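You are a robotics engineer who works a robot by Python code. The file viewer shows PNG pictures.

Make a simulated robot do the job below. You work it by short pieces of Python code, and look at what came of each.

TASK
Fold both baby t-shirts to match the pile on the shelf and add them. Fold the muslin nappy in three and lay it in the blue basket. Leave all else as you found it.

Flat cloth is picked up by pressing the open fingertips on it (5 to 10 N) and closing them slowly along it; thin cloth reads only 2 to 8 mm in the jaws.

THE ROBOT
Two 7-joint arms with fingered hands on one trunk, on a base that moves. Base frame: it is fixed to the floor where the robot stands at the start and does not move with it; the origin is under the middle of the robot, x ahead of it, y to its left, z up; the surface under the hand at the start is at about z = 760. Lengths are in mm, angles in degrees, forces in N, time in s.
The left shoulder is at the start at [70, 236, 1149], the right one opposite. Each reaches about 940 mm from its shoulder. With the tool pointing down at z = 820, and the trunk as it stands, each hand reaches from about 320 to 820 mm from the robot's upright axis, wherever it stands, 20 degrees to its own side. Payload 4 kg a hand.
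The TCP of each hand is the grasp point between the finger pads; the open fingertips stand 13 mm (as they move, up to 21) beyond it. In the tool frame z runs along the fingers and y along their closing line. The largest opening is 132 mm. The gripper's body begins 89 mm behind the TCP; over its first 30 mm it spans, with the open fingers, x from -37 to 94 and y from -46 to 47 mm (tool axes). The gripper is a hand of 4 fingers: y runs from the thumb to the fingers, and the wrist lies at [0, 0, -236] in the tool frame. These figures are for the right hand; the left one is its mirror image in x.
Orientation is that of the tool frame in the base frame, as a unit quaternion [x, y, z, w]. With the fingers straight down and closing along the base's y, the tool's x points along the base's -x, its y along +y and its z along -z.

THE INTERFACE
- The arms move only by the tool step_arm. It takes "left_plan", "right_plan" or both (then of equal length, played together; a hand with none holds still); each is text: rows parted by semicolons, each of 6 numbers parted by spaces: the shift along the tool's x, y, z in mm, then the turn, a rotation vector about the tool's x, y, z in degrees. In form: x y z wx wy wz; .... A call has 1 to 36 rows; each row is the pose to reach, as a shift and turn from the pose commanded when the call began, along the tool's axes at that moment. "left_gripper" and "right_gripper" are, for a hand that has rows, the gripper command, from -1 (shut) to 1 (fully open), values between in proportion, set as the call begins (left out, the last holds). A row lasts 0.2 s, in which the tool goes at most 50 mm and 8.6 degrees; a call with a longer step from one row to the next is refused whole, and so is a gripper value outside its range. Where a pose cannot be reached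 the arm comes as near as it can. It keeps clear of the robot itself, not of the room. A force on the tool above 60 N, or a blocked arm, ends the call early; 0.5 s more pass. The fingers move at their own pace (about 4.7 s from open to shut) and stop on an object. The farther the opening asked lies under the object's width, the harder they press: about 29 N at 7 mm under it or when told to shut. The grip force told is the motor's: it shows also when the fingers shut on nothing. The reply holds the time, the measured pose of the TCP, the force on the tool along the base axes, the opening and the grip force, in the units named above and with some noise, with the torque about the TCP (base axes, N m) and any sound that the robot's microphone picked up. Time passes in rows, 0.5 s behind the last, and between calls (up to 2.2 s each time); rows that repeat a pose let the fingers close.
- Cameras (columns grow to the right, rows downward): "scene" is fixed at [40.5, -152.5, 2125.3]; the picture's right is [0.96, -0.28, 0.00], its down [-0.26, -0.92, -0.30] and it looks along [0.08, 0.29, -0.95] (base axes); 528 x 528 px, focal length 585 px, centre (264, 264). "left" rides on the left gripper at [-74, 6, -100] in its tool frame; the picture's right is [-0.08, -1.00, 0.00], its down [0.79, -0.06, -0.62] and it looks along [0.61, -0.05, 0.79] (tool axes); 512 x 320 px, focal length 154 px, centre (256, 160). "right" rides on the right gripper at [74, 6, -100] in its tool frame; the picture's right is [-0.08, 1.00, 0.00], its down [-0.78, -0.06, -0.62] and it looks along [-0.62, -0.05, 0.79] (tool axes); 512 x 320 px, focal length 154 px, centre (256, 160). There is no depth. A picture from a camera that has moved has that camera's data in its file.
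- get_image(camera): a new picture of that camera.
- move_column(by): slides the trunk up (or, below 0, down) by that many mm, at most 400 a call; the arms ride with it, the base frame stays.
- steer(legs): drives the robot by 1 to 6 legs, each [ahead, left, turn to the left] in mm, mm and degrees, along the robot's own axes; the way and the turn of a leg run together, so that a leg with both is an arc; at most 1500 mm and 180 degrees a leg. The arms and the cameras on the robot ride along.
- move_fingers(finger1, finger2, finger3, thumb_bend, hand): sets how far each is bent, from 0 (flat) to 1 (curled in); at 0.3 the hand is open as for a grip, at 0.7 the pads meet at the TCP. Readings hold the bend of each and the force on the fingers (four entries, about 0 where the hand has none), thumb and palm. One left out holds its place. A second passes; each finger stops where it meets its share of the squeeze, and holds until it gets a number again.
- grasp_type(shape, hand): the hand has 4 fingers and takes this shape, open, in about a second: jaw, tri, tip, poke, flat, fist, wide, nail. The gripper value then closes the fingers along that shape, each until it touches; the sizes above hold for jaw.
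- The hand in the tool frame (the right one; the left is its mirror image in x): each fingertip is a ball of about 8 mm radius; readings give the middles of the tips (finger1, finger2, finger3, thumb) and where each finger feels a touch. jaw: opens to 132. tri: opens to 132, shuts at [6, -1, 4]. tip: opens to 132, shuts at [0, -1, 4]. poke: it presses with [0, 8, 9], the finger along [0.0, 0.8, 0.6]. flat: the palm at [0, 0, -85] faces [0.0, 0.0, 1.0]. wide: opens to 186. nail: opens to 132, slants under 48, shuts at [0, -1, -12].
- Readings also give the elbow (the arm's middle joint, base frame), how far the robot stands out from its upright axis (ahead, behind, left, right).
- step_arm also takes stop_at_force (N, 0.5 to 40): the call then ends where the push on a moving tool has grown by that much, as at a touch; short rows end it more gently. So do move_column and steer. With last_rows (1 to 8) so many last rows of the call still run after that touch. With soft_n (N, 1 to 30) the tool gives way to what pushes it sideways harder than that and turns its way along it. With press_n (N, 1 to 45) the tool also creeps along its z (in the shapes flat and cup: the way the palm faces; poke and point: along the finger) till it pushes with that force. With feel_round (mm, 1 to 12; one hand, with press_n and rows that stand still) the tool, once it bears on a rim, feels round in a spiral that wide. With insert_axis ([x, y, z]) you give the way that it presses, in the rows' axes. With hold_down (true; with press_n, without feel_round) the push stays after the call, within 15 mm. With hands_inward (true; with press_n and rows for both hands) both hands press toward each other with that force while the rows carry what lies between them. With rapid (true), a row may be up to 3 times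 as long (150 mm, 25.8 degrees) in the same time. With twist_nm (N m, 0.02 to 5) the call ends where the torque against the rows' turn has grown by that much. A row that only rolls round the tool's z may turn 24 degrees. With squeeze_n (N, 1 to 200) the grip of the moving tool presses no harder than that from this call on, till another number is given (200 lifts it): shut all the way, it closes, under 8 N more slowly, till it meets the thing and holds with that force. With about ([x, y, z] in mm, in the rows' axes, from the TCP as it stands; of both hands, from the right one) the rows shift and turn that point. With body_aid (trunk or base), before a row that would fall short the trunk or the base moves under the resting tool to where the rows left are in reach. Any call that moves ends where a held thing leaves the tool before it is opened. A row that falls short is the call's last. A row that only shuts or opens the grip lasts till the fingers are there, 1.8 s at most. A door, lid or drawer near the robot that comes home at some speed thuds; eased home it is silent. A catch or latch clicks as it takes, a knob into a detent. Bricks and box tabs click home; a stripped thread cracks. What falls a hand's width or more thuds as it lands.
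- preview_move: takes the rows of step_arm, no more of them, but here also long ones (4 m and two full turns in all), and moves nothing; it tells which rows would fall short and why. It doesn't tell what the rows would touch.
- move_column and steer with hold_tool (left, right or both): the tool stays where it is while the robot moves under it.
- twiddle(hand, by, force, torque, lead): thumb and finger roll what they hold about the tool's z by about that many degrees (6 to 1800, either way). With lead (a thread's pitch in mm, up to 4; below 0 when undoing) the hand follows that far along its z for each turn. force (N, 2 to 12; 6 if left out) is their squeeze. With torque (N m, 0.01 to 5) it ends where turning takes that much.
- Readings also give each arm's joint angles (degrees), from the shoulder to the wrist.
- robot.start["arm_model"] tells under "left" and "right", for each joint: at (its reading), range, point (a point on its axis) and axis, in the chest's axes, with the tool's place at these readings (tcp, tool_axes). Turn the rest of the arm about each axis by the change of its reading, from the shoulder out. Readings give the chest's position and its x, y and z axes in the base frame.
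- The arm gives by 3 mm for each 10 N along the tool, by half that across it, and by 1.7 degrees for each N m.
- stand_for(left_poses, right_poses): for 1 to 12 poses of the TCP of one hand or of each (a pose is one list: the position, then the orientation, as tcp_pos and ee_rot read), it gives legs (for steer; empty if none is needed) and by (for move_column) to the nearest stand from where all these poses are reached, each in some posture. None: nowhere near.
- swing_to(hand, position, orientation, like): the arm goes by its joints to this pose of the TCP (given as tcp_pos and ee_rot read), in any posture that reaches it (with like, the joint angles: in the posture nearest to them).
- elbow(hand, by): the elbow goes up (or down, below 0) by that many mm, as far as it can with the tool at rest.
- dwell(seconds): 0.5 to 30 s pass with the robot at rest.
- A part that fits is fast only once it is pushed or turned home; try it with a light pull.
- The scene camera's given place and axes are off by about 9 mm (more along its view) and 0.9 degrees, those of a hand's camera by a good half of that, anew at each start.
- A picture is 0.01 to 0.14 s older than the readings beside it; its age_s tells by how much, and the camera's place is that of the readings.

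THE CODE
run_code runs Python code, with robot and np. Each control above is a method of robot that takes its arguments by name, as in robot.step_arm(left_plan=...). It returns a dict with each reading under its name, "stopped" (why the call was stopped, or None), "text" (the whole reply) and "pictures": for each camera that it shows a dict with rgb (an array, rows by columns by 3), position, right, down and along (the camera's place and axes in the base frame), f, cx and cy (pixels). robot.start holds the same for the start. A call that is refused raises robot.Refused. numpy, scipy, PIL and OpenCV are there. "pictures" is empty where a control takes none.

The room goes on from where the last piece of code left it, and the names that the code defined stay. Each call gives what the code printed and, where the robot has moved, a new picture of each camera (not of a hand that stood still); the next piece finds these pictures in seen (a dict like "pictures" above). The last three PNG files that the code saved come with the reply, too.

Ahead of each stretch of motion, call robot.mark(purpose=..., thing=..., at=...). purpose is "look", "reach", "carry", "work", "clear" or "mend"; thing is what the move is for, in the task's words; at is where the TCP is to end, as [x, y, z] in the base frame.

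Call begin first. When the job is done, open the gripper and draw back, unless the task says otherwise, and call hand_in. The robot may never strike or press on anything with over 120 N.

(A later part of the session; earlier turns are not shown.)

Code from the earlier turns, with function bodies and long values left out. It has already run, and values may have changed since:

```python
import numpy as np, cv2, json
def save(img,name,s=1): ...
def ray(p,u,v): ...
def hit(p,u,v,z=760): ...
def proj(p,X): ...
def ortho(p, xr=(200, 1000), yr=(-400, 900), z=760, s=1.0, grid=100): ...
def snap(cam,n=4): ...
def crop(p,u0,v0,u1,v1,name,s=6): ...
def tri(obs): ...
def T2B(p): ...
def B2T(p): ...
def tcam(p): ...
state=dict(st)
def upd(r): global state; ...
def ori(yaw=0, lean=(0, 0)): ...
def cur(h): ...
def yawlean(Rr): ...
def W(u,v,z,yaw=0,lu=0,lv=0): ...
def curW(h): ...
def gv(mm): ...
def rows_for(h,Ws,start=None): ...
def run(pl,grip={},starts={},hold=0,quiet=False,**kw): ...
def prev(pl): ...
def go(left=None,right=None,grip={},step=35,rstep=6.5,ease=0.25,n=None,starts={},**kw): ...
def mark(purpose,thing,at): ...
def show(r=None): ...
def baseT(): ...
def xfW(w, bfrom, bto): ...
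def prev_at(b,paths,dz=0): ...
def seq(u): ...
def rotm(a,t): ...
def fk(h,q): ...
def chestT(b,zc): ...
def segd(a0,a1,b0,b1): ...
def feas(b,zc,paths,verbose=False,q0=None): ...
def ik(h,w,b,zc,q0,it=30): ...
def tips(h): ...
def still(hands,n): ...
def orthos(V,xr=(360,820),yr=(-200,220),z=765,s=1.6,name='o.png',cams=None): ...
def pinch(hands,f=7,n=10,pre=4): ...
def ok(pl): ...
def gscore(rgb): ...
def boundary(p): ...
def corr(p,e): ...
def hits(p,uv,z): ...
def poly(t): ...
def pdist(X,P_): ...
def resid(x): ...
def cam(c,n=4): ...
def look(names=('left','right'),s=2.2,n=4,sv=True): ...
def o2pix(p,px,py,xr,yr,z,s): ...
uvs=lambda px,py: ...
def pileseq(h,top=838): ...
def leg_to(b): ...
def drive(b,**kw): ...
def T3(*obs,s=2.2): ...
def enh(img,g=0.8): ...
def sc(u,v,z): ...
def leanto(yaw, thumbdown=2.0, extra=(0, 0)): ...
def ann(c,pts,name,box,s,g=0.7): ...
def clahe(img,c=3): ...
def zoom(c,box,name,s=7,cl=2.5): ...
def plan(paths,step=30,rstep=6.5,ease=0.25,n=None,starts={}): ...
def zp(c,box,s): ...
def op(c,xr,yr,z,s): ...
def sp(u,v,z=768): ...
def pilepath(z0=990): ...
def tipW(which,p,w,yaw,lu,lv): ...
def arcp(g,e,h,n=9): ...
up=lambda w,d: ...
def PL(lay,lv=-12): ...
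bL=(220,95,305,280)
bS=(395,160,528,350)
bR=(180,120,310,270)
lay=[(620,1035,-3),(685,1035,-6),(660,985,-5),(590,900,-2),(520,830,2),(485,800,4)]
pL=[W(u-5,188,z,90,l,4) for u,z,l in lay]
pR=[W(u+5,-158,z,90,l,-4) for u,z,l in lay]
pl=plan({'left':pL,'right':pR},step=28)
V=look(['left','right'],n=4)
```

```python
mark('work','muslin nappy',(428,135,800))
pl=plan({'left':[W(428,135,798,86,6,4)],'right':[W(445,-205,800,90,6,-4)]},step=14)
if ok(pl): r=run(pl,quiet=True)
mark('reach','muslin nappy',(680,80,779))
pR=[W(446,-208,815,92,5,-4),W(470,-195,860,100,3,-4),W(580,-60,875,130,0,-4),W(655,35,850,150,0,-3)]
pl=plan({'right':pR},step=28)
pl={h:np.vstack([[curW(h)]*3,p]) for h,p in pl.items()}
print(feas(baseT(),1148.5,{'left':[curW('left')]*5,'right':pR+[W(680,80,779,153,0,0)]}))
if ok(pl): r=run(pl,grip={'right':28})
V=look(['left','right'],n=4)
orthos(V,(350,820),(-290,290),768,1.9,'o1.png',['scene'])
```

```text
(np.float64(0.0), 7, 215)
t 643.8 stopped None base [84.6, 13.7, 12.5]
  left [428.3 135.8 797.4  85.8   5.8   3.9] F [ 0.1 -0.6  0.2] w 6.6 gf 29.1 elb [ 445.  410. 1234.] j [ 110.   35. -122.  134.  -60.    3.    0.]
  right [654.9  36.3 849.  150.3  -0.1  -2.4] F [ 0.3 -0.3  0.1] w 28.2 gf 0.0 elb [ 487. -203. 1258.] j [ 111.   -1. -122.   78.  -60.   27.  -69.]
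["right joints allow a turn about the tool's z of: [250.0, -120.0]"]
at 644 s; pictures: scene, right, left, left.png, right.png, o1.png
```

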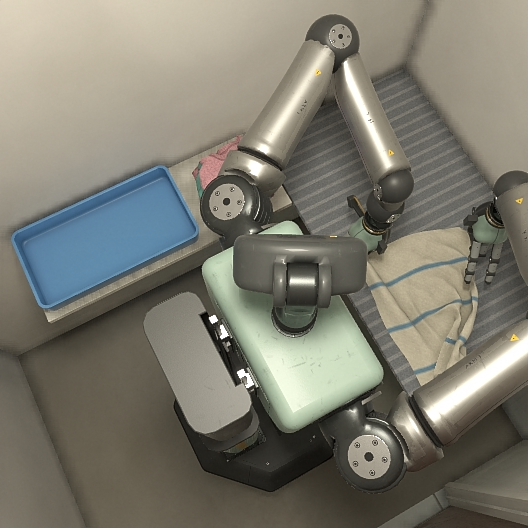

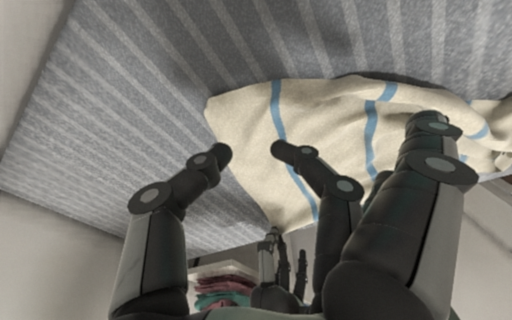

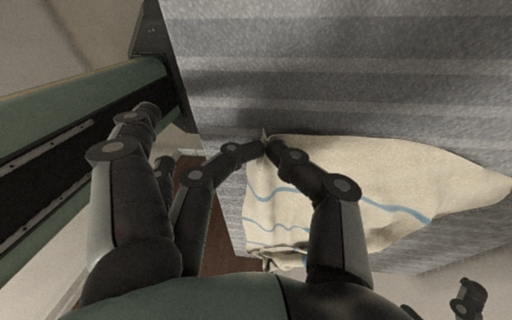

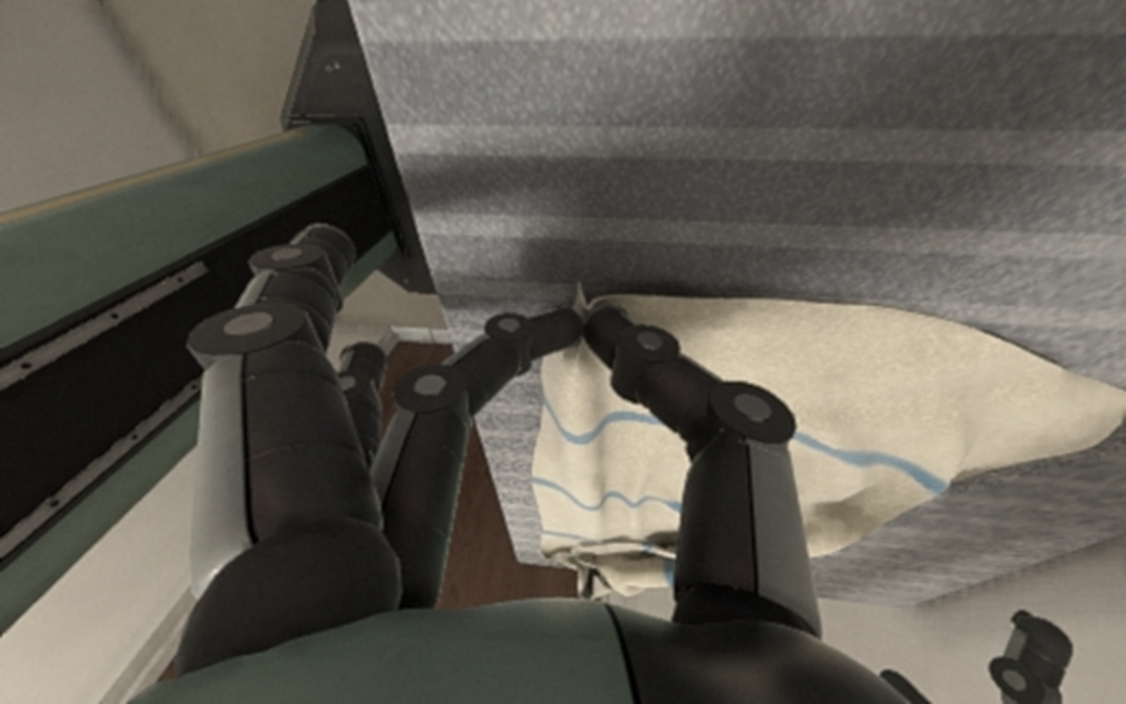

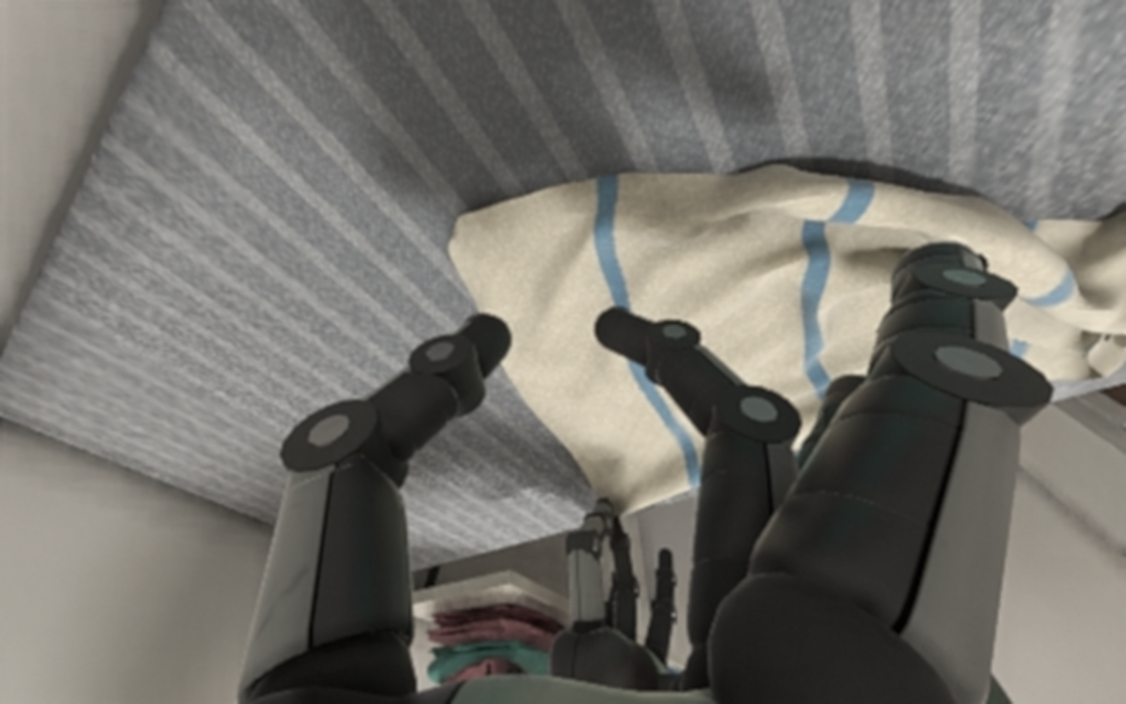

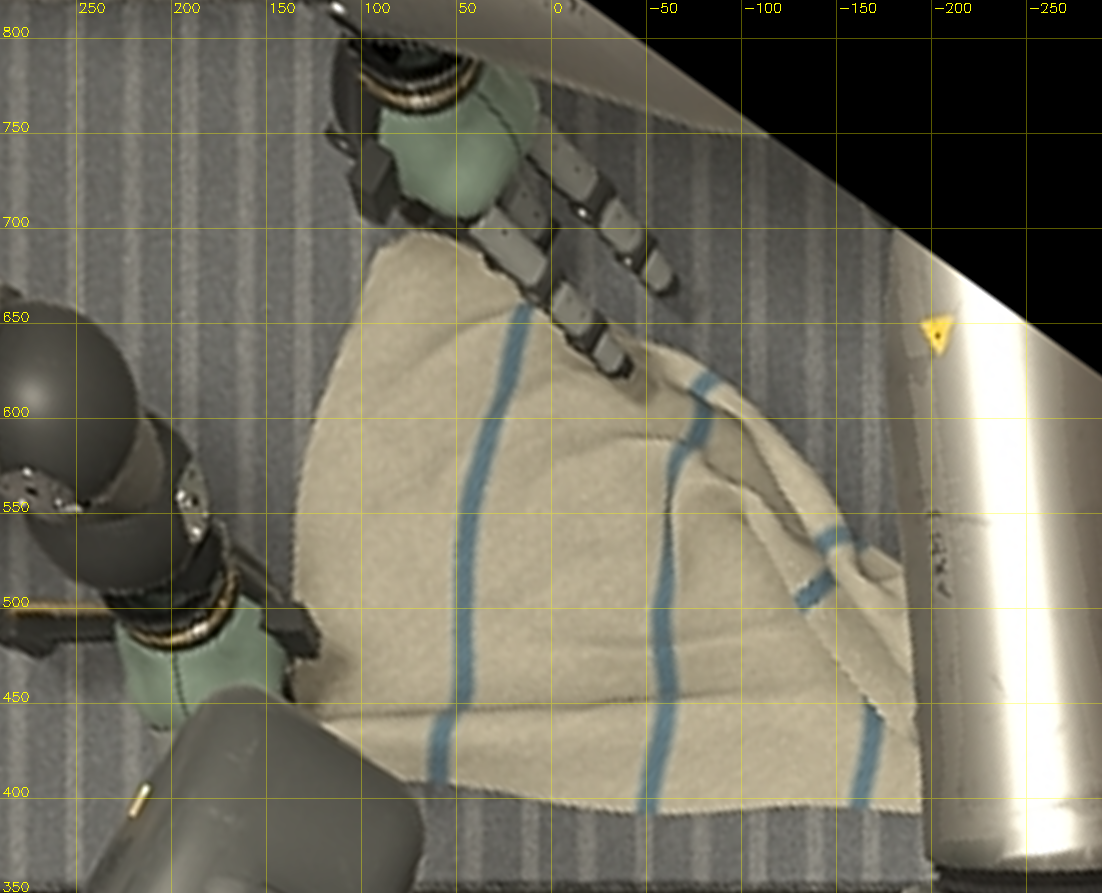

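```python
V=look(['scene','left','right'])
print(curW('left'),curW('right'),baseT())
```

```text
[428.3 135.8 797.4  85.8   5.8   3.9] [654.9  36.3 849.  150.3  -0.1  -2.4] [85.6 -4.5  0.3]
at 644 s; pictures: scene.png, left.png, right.png
```

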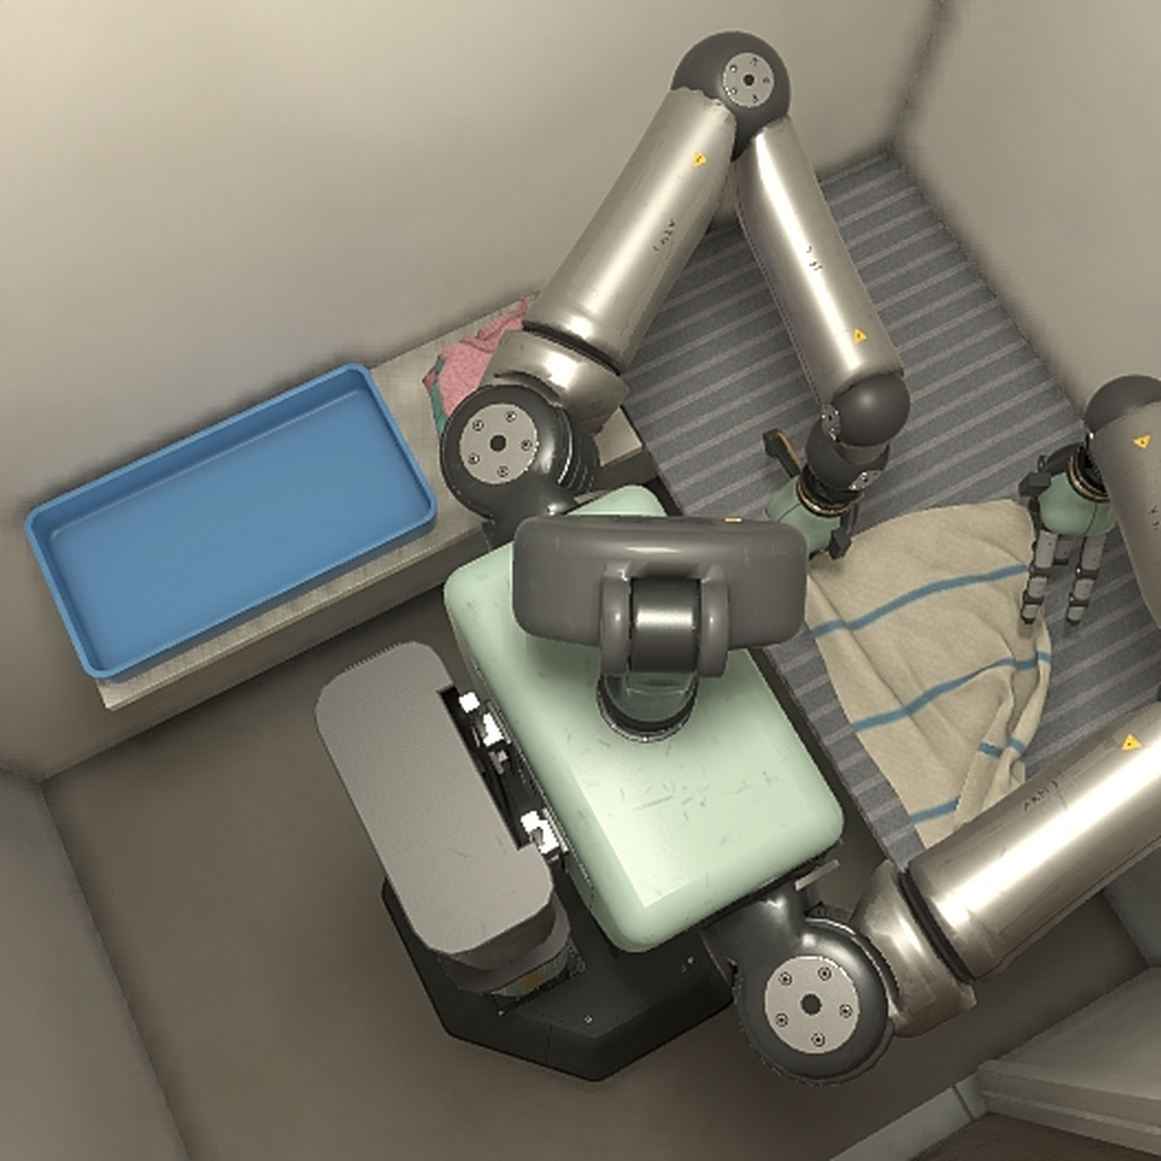

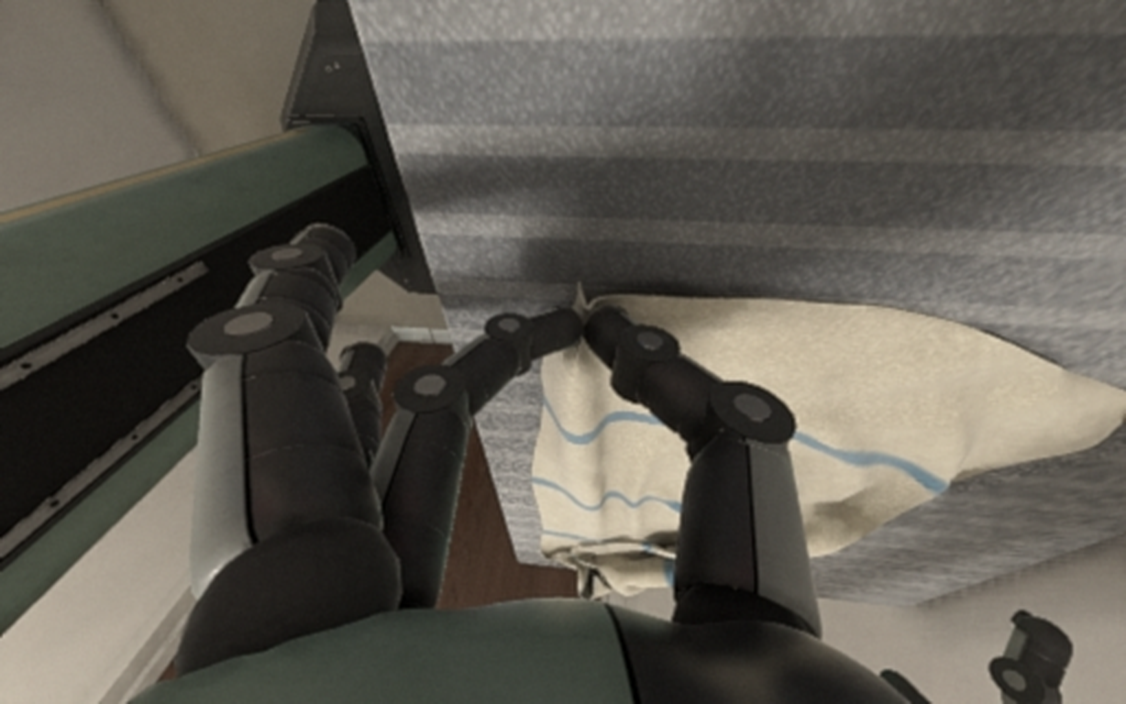

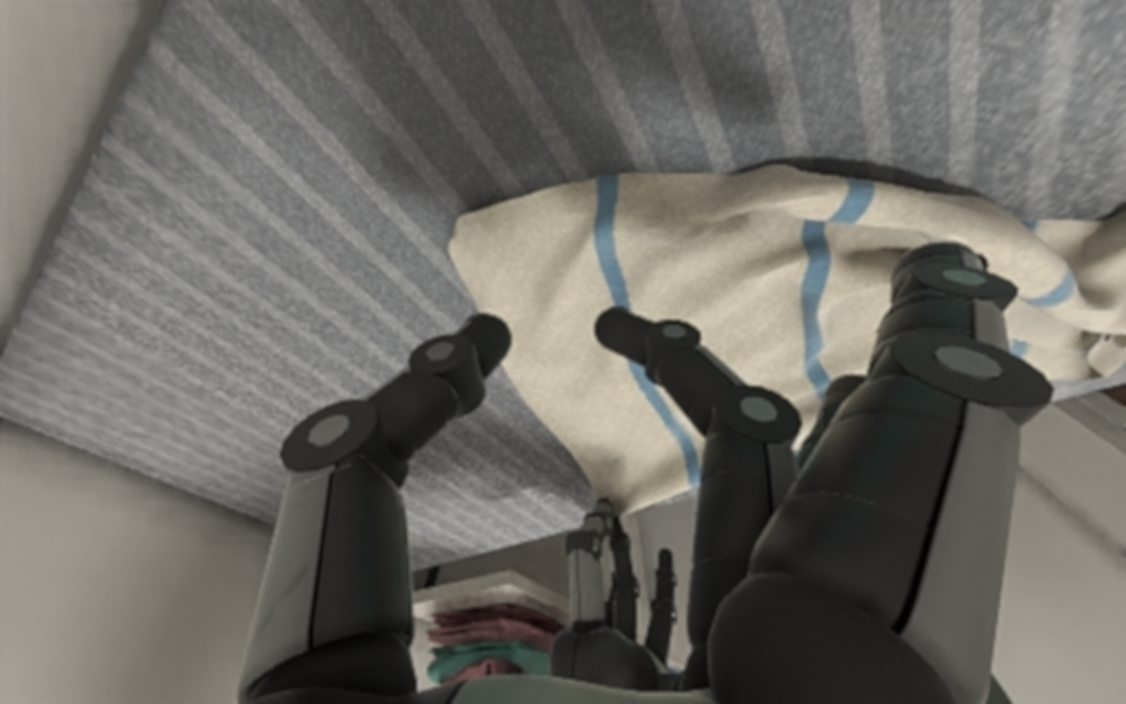

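```python
orthos(V,(600,760),(-20,140),763,4,'o.png',cams=['right','scene'])
for p in [(457,216),(448,245),(500,365),(540,190),(608,177),(600,497)]:
    print(p, hit(V['right'],p[0]/2.2,p[1]/2.2,763))
print(tips('right'), state['right_opening'] if 'right_opening' in state else [k for k in state])
```

```text
(457, 216) [696.   75.2 763. ]
(448, 245) [687.7  90.8 763. ]
(500, 365) [603.9 126.3 763. ]
(540, 190) [682.1  31.6 763. ]
(608, 177) [668.7   1.2 763. ]
(600, 497) [398.8 163.4 763. ]
[[624.4 -63.8 856.8]
 [643.8  17.5 842.6]
 [584.2 -41.2 857.8]
 [666.7  57.6 845.4]] ['stopped', 'text', 'clock', 'left_tcp_pos', 'left_ee_rot', 'left_force', 'left_moment', 'left_grip_width', 'left_grip_force', 'left_shape', 'left_bend', 'left_finger forces', 'left_fingertips', 'left_joint angles', 'left_elbow', 'right_tcp_pos', 'right_ee_rot', 'right_force', 'right_moment', 'right_grip_width', 'right_grip_force', 'right_shape', 'right_bend', 'right_finger forces', 'right_fingertips', 'right_joint angles', 'right_elbow', "right joints allow a turn about the tool's z of", 'trunk travel left (down, up)', 'robot x, y, heading', 'stands out', 'chest position', 'chest axes']
at 644 s; pictures: o.png
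```

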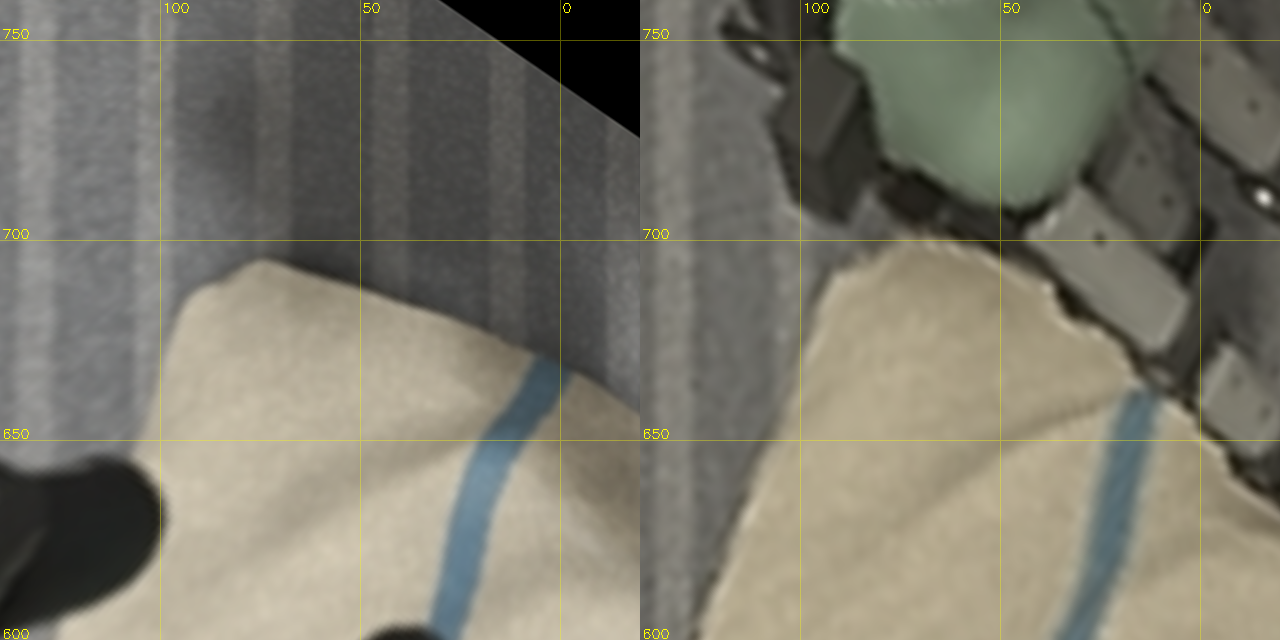

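```python
gB=W(677,66,777.5,157,0.5,1.1)
pl=plan({'right':[up(gB,22),gB]},step=22)
print(ok(pl),len(pl['right']))
if ok(pl):
    mark('reach','muslin nappy',gB)
    run(pl,grip={'right':24})
    V=look(['right']); print(tips('right'))
```

```text
True 6
t 646.0 stopped None base [84.6, 13.8, 12.5]
  left [428.3 135.8 797.4  85.8   5.8   3.9] F [-0.2 -0.7  0.2] w 6.6 gf 29.0 elb [ 445.  410. 1234.] j [ 110.   35. -122.  134.  -60.    3.    0.]
  right [677.1  65.4 778.5 156.7   0.4   0.8] F [ 0.1 -0.   0.1] w 23.0 gf 0.0 elb [ 488. -136. 1189.] j [ 100.  -12. -125.   58.  -63.   28.  -83.]
["right joints allow a turn about the tool's z of: [270.0, -110.0]"]
[[657.4 -37.6 792.2]
 [668.7  46.8 773.4]
 [616.8 -15.7 789.3]
 [685.5  84.  774.6]]
at 646 s; pictures: scene, right, right.png
```

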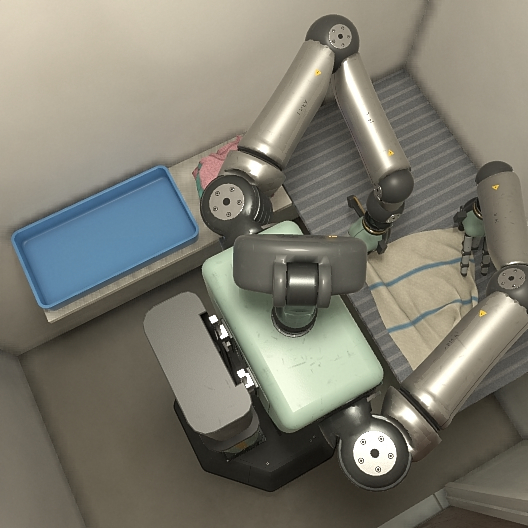

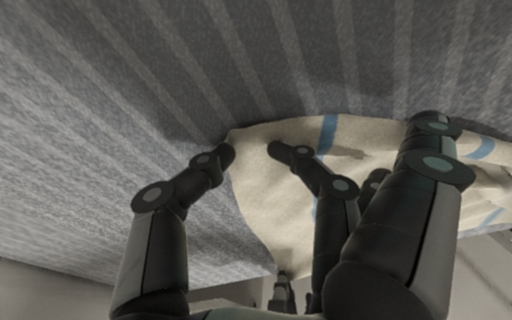

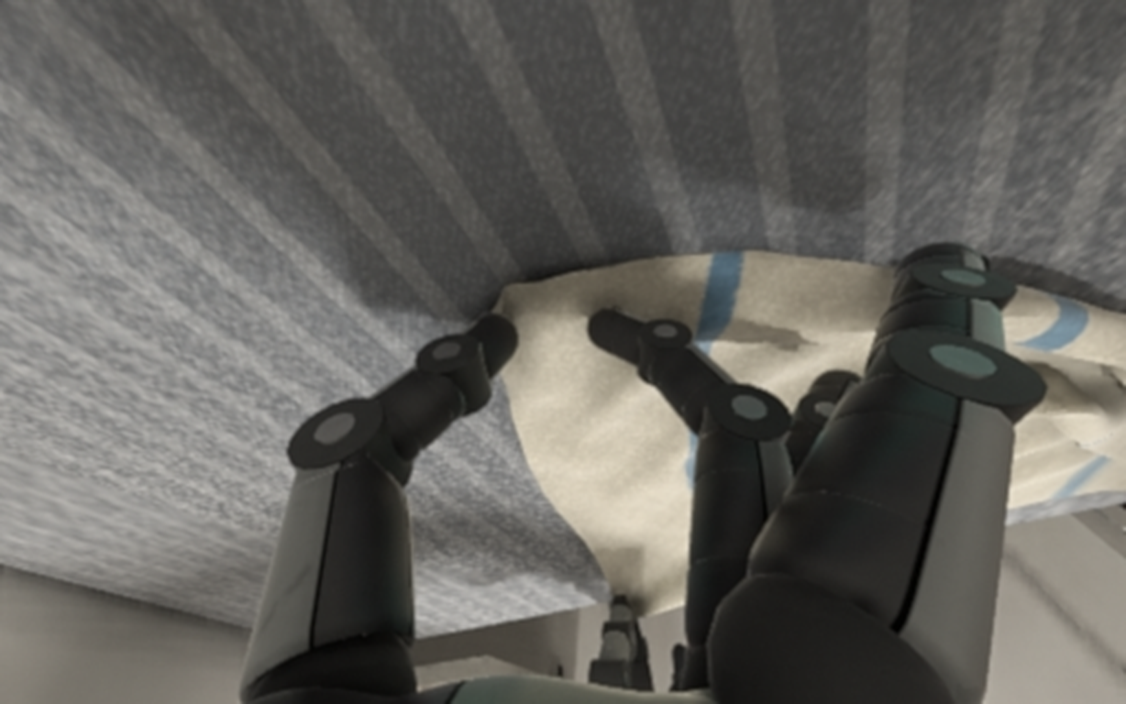

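```python
gB=W(674.5,59,777,157,0.6,1.4)
mark('reach','muslin nappy',gB)
run(plan({'right':[gB]},n=2),quiet=True)
mark('work','muslin nappy',up(gB,-4))
pinch(['right'],f=8,n=8,pre=3)
V=look(['right']); print(state['right_finger forces'])
```

```text
touch [('right', array([674.9,  60.9, 773.6]), 7.0)]
t 650.6 stopped None base [84.6, 13.7, 12.5]
  left [428.1 135.8 797.4  85.8   5.8   3.9] F [-0.2 -0.6  0.1] w 6.6 gf 28.6 elb [ 445.  410. 1234.] j [ 110.   35. -122.  134.  -60.    3.    0.]
  right [675.   60.4 773.4 157.2   0.5   1.2] F [ 0.2 -0.4  7.3] w 4.6 gf 28.9 elb [ 490. -139. 1188.] j [ 100.  -12. -126.   59.  -63.   27.  -83.]
["right joints allow a turn about the tool's z of: [270.0, -110.0]"]
[0.0, 0.0, 0.0, 0.1, 0.1, 0.0]
at 651 s; pictures: scene, right, right.png
```

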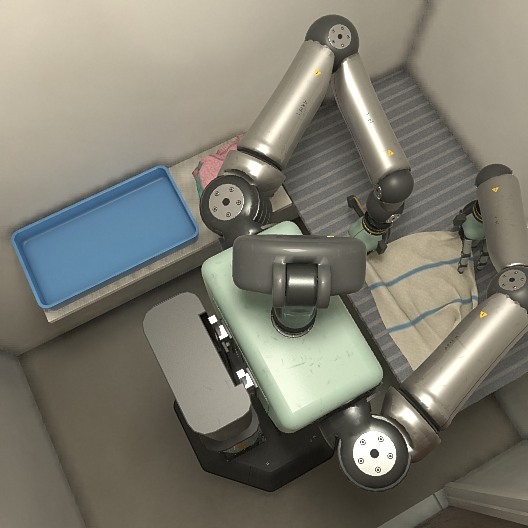

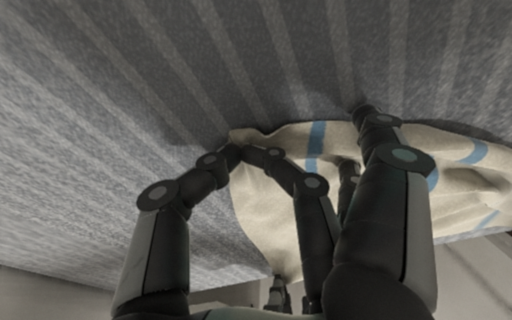

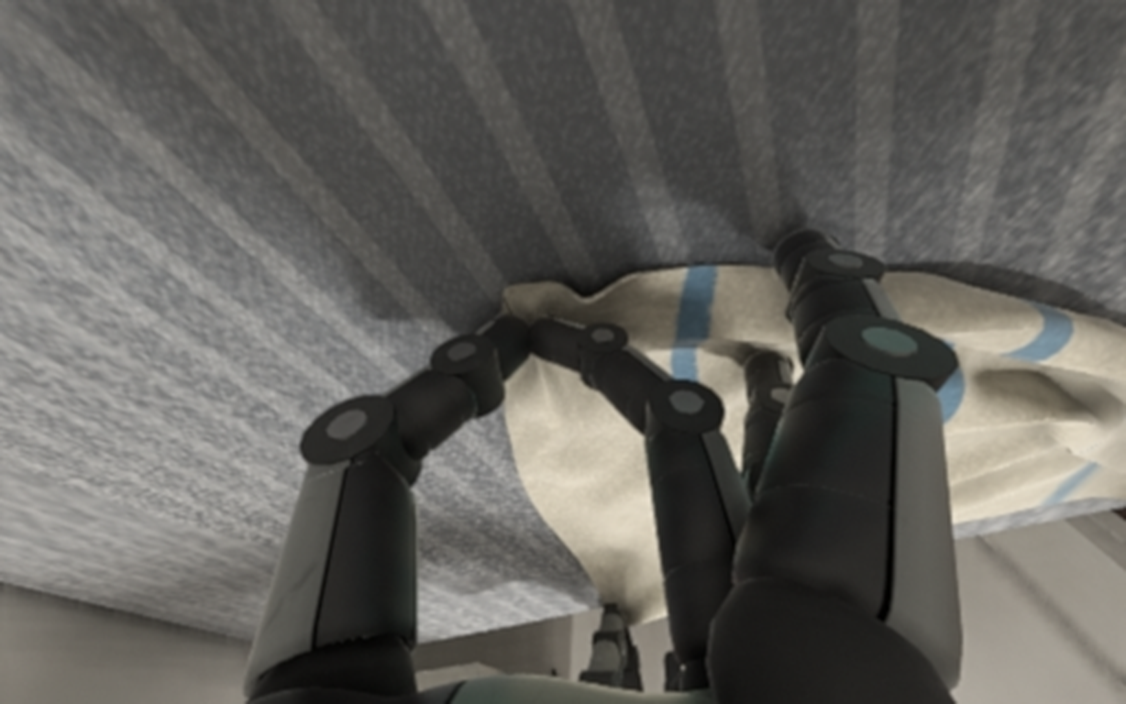

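```python
b=baseT(); L0=curW('left'); R0=curW('right')
print(state['stands out'])
for (u,z,ly,lu) in [(400,1170,20,0),(400,1170,20,-20),(400,1170,45,-20),(360,1110,20,0),(360,1110,45,0),(430,1180,20,-25),(380,1160,30,10)]:
    P={'left':[W(440,140,900,75),W(440,135,1020,50,lu/2),W(u,130,z,ly,lu)],'right':[W(640,0,900,140),W(540,-90,1020,110,lu/2),W(u,-125,z,90,lu)]}
    pl=plan(P)
    print(u,z,ly,lu,feas(b,1148.5,pl),ok(pl))
    feas(b,1148.5,{h:p[::4].tolist()+[p[-1]] for h,p in pl.items()} if False else {h:np.vstack([p[2::6],p[-1:]]) for h,p in pl.items()},verbose=True)
```

```text
.    6.   -1.] err 0.0 0.0 marg 10.0 j 4 elb [ 435.  409. 1250.] wr [ 451.  149. 1053.]
0 right [ 102.  -10. -123.   61.  -64.   27.  -81.] err 0.0 0.0 marg 13.0 j 2 elb [ 488. -154. 1204.] wr [ 673.   53. 1037.]
   arm dist 231
1 left [ 134.   34. -118.  140.  -62.   19.   -7.] err 0.0 0.0 marg 4.0 j 4 elb [ 382.  402. 1348.] wr [ 433.  140. 1161.]
1 right [ 124.    6. -123.   91.  -60.   32.  -50.] err 0.0 0.0 marg 24.0 j 3 elb [ 454. -247. 1328.] wr [ 622.  -18. 1162.]
   arm dist 245
2 left [ 150.   37. -108.  142.  -66.   33.  -28.] err 0.0 0.0 marg 2.0 j 4 elb [ 308.  416. 1400.] wr [ 392.  134. 1271.]
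2 right [ 147.   25. -117.  124.  -62.   30.   -9.] err 0.0 0.0 marg 20.0 j 4 elb [ 347. -359. 1414.] wr [ 476.  -97. 1271.]
   arm dist 245
3 left [161.  39. -95. 138. -76.  48. -53.] err 0.0 0.0 marg 6.0 j 4 elb [ 246.  425. 1423.] wr [ 332.  131. 1373.]
3 right [161.  36. -97. 135. -75.  46.  12.] err 0.0 0.0 marg 9.0 j 4 elb [ 258. -418. 1430.] wr [ 345. -124. 1373.]
   arm dist 255
4 left [164.  39. -93. 136. -78.  51. -58.] err 0.0 0.0 marg 6.0 j 5 elb [ 234.  424. 1428.] wr [ 319.  130. 1392.]
4 right [163.  37. -92. 135. -77.  51.  14.] err 0.0 0.0 marg 7.0 j 5 elb [ 243. -421. 1433.] wr [ 319. -125. 1392.]
   arm dist 255
400 1170 45 -20 (np.float64(0.1), 2, 226) True
0 left [ 113.   35. -121.  134.  -62.    6.   -1.] err 0.0 0.0 marg 10.0 j 4 elb [ 435.  409. 1250.] wr [ 451.  149. 1053.]
0 right [ 102.  -10. -123.   61.  -64.   27.  -81.] err 0.0 0.0 marg 13.0 j 2 elb [ 488. -154. 1204.] wr [ 673.   53. 1037.]
   arm dist 231
1 left [ 134.   34. -119.  140.  -62.   19.   -7.] err 0.0 0.0 marg 4.0 j 4 elb [ 382.  402. 1348.] wr [ 433.  140. 1161.]
1 right [ 124.    6. -123.   91.  -60.   32.  -50.] err 0.0 0.0 marg 24.0 j 3 elb [ 454. -247. 1328.] wr [ 622.  -18. 1162.]
   arm dist 245
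2 left [ 150.   37. -108.  142.  -66.   33.  -26.] err 0.0 0.0 marg 2.0 j 4 elb [ 308.  416. 1400.] wr [ 392.  134. 1271.]
2 right [ 147.   25. -117.  124.  -62.   30.   -9.] err 0.0 0.0 marg 20.0 j 4 elb [ 347. -359. 1414.] wr [ 476.  -97. 1271.]
   arm dist 245
3 left [161.  39. -95. 138. -76.  48. -32.] err 0.0 0.0 marg 6.0 j 4 elb [ 247.  425. 1423.] wr [ 332.  131. 1373.]
3 right [161.  36. -97. 135. -75.  46.  12.] err 0.0 0.0 marg 9.0 j 4 elb [ 258. -418. 1430.] wr [ 345. -124. 1373.]
   arm dist 255
4 left [164.  39. -93. 136. -78.  51. -33.] err 0.0 0.0 marg 6.0 j 5 elb [ 235.  424. 1428.] wr [ 319.  130. 1392.]
4 right [163.  37. -92. 135. -77.  51.  14.] err 0.0 0.0 marg 7.0 j 5 elb [ 243. -421. 1433.] wr [ 319. -125. 1392.]
   arm dist 255
360 1110 20 0 (np.float64(0.0), 5, 226) True
0 left [ 113.   35. -121.  135.  -61.    5.   -1.] err 0.0 0.0 marg 9.0 j 4 elb [ 435.  409. 1251.] wr [ 449.  149. 1053.]
0 right [ 102.  -10. -123.   61.  -65.   27.  -81.] err 0.0 0.0 marg 13.0 j 2 elb [ 488. -154. 1203.] wr [ 673.   53. 1037.]
   arm dist 233
1 left [ 133.   34. -119.  139.  -62.   21.   -8.] err 0.0 0.0 marg 5.0 j 4 elb [ 383.  402. 1346.] wr [ 440.  140. 1161.]
1 right [ 124.    5. -123.   90.  -60.   34.  -51.] err 0.0 0.0 marg 24.0 j 3 elb [ 455. -244. 1327.] wr [ 626.  -18. 1162.]
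   arm dist 244
2 left [ 149.   35. -115.  134.  -64.   41.  -35.] err 0.0 0.0 marg 10.0 j 4 elb [ 320.  406. 1399.] wr [ 438.  134. 1269.]
2 right [ 144.   22. -121.  116.  -61.   41.  -16.] err 0.0 0.0 marg 23.0 j 5 elb [ 362. -344. 1410.] wr [ 522.  -96. 1269.]
   arm dist 246
3 left [ 155.   39. -101.  137.  -70.   56.  -52.] err 0.0 0.0 marg 7.0 j 4 elb [ 280.  424. 1410.] wr [ 377.  131. 1337.]
3 right [ 154.   36. -102.  134.  -68.   55.   12.] err 0.0 0.0 marg 10.0 j 4 elb [ 292. -417. 1416.] wr [ 389. -124. 1337.]
   arm dist 255
4 left [156.  40. -97. 138. -70.  59. -54.] err 0.0 0.0 marg 6.0 j 4 elb [ 274.  429. 1409.] wr [ 360.  130. 1346.]
4 right [154.  38. -96. 137. -69.  59.  19.] err 0.0 0.0 marg 7.0 j 4 elb [ 286. -427. 1412.] wr [ 360. -125. 1346.]
   arm dist 255
360 1110 45 0 (np.float64(0.0), 5, 226) True
0 left [ 113.   35. -121.  135.  -61.    5.   -1.] err 0.0 0.0 marg 9.0 j 4 elb [ 435.  409. 1251.] wr [ 449.  149. 1053.]
0 right [ 102.  -10. -123.   61.  -65.   27.  -81.] err 0.0 0.0 marg 13.0 j 2 elb [ 488. -154. 1203.] wr [ 673.   53. 1037.]
   arm dist 233
1 left [ 133.   34. -119.  139.  -62.   21.   -8.] err 0.0 0.0 marg 5.0 j 4 elb [ 383.  402. 1347.] wr [ 440.  140. 1161.]
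1 right [ 124.    5. -123.   90.  -60.   34.  -51.] err 0.0 0.0 marg 24.0 j 3 elb [ 455. -244. 1327.] wr [ 626.  -18. 1162.]
   arm dist 244
2 left [ 149.   35. -115.  134.  -64.   41.  -33.] err 0.0 0.0 marg 10.0 j 4 elb [ 320.  406. 1399.] wr [ 438.  134. 1269.]
2 right [ 144.   22. -121.  116.  -61.   41.  -16.] err 0.0 0.0 marg 23.0 j 5 elb [ 362. -344. 1410.] wr [ 522.  -96. 1269.]
   arm dist 246
3 left [ 155.   39. -101.  137.  -70.   56.  -31.] err 0.0 0.0 marg 7.0 j 4 elb [ 280.  424. 1409.] wr [ 377.  131. 1337.]
3 right [ 154.   36. -102.  134.  -68.   55.   12.] err 0.0 0.0 marg 10.0 j 4 elb [ 292. -417. 1416.] wr [ 389. -124. 1337.]
   arm dist 255
4 left [155.  40. -97. 138. -70.  59. -29.] err 0.0 0.0 marg 6.0 j 4 elb [ 274.  429. 1409.] wr [ 360.  130. 1346.]
4 right [154.  38. -96. 137. -69.  59.  19.] err 0.0 0.0 marg 7.0 j 4 elb [ 286. -427. 1412.] wr [ 360. -125. 1346.]
   arm dist 255
430 1180 20 -25 (np.float64(0.2), 0, 226) True
0 left [ 113.   35. -121.  134.  -61.    6.   -1.] err 0.0 0.0 marg 10.0 j 4 elb [ 435.  408. 1250.] wr [ 452.  149. 1053.]
0 right [ 102.  -10. -123.   61.  -65.   27.  -81.] err 0.0 0.0 marg 13.0 j 2 elb [ 488. -153. 1203.] wr [ 673.   53. 1036.]
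   arm dist 231
1 left [ 133.   34. -119.  140.  -62.   19.   -6.] err 0.0 0.0 marg 4.0 j 4 elb [ 384.  402. 1346.] wr [ 432.  140. 1158.]
1 right [ 123.    5. -123.   90.  -60.   32.  -51.] err 0.0 0.0 marg 24.0 j 3 elb [ 455. -244. 1326.] wr [ 623.  -16. 1160.]
   arm dist 245
2 left [ 150.   37. -108.  144.  -66.   30.  -26.] err 0.1 0.0 marg 0.0 j 4 elb [ 308.  416. 1400.] wr [ 383.  134. 1265.]
2 right [ 146.   25. -117.  126.  -62.   27.   -9.] err 0.0 0.0 marg 18.0 j 4 elb [ 349. -358. 1414.] wr [ 472.  -95. 1264.]
   arm dist 245
3 left [162.  38. -97. 137. -76.  43. -54.] err 0.0 0.0 marg 7.0 j 4 elb [ 246.  422. 1426.] wr [ 339.  131. 1373.]
3 right [161.  35. -99. 135. -75.  41.  10.] err 0.0 0.0 marg 9.0 j 1 elb [ 257. -414. 1433.] wr [ 352. -124. 1373.]
   arm dist 255
4 left [164.  38. -96. 135. -78.  45. -61.] err 0.0 0.0 marg 6.0 j 5 elb [ 234.  420. 1431.] wr [ 330.  130. 1394.]
4 right [164.  36. -95. 134. -78.  45.  11.] err 0.0 0.0 marg 6.0 j 5 elb [ 242. -417. 1436.] wr [ 330. -125. 1394.]
   arm dist 255
380 1160 30 10 (np.float64(0.0), 5, 226) True
0 left [ 113.   35. -121.  135.  -62.    5.   -0.] err 0.0 0.0 marg 9.0 j 4 elb [ 435.  409. 1250.] wr [ 448.  149. 1052.]
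0 right [ 102.  -10. -123.   61.  -65.   27.  -81.] err 0.0 0.0 marg 13.0 j 2 elb [ 488. -153. 1202.] wr [ 672.   54. 1035.]
   arm dist 233
1 left [ 132.   34. -119.  139.  -62.   20.   -7.] err 0.0 0.0 marg 5.0 j 4 elb [ 387.  402. 1343.] wr [ 441.  140. 1156.]
1 right [ 123.    4. -123.   88.  -60.   33.  -52.] err 0.0 0.0 marg 24.0 j 3 elb [ 458. -239. 1322.] wr [ 630.  -14. 1157.]
   arm dist 244
2 left [ 148.   33. -118.  130.  -63.   45.  -37.] err 0.0 0.0 marg 14.0 j 4 elb [ 328.  398. 1399.] wr [ 462.  135. 1265.]
2 right [ 142.   19. -123.  110.  -61.   47.  -21.] err 0.0 0.0 marg 23.0 j 5 elb [ 374. -329. 1405.] wr [ 553.  -94. 1265.]
   arm dist 246
3 left [ 159.   32. -113.  124.  -71.   65.  -58.] err 0.0 0.0 marg 11.0 j 1 elb [ 273.  393. 1433.] wr [ 436.  131. 1365.]
3 right [ 158.   29. -115.  121.  -70.   65.   -4.] err 0.0 0.0 marg 12.0 j 1 elb [ 286. -383. 1438.] wr [ 453. -123. 1365.]
   arm dist 255
4 left [ 163.   32. -112.  122.  -75.   71.  -64.] err 0.0 0.0 marg 7.0 j 1 elb [ 255.  389. 1442.] wr [ 421.  130. 1393.]
4 right [ 162.   31. -110.  122.  -73.   71.   -0.] err 0.0 0.0 marg 8.0 j 1 elb [ 265. -392. 1443.] wr [ 421. -125. 1393.]
   arm dist 255
at 651 s; pictures: scene
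```

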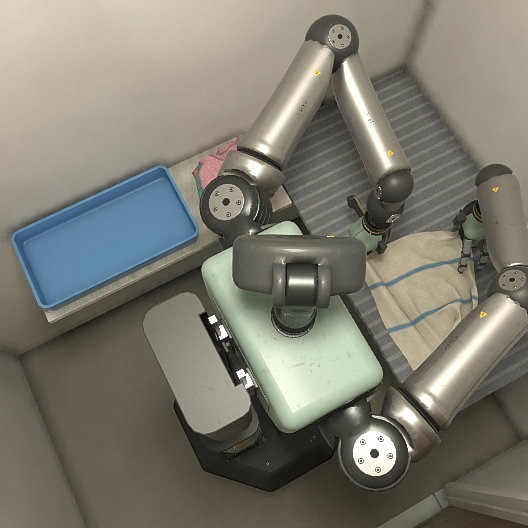

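```python
P={'left':[W(438,140,850,80,3,2),W(440,138,940,65),W(425,133,1060,42,-2),W(385,128,1168,25,-5)],
   'right':[W(666,45,835,152),W(622,-22,940,132),W(520,-92,1060,108,-2),W(385,-124,1168,90,-5)]}
pl=plan(P,step=32)
print(np.linalg.norm(pl['left'][:,:3]-pl['right'][:,:3],axis=1).round(),len(pl['left']))
if ok(pl):
    mark('work','muslin nappy',pl['right'][-1])
    run(pl,hold=2)
    V=look(['scene','left','right'])
```

```text
[258. 256. 253. 249. 246. 244. 243. 243. 242. 242. 242. 242. 243. 244. 244. 245. 246. 248. 249. 251. 251. 252. 252.] 23
t 655.5 stopped stopped in row 23 (right hand): the held thing left the tool; the commanded pose is now the measured one base [84.6, 13.8, 12.5]
  left [ 386.6  126.9 1166.    25.8   -4.6   -0.1] F [-0.1 -0.1 -0.6] w 6.6 gf 29.1 elb [ 248.  411. 1434.] j [ 163.   36. -101.  129.  -76.   62.  -58.]
  right [ 388.9 -124.  1164.1   90.2   -4.7    0.2] F [ 0.3 -0.3 -0.2] w 0.0 gf 0.0 elb [ 253. -411. 1436.] j [ 163.   35. -100.  129.  -76.   61.    7.]
["left joints allow a turn about the tool's z of: [110.0, -230.0]", "right joints allow a turn about the tool's z of: [160.0, -180.0]", 'stopped in row 23 (right hand): the held thing left the tool; the commanded pose is now the measured one']
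at 656 s; pictures: scene, right, left, scene.png, left.png, right.png
```

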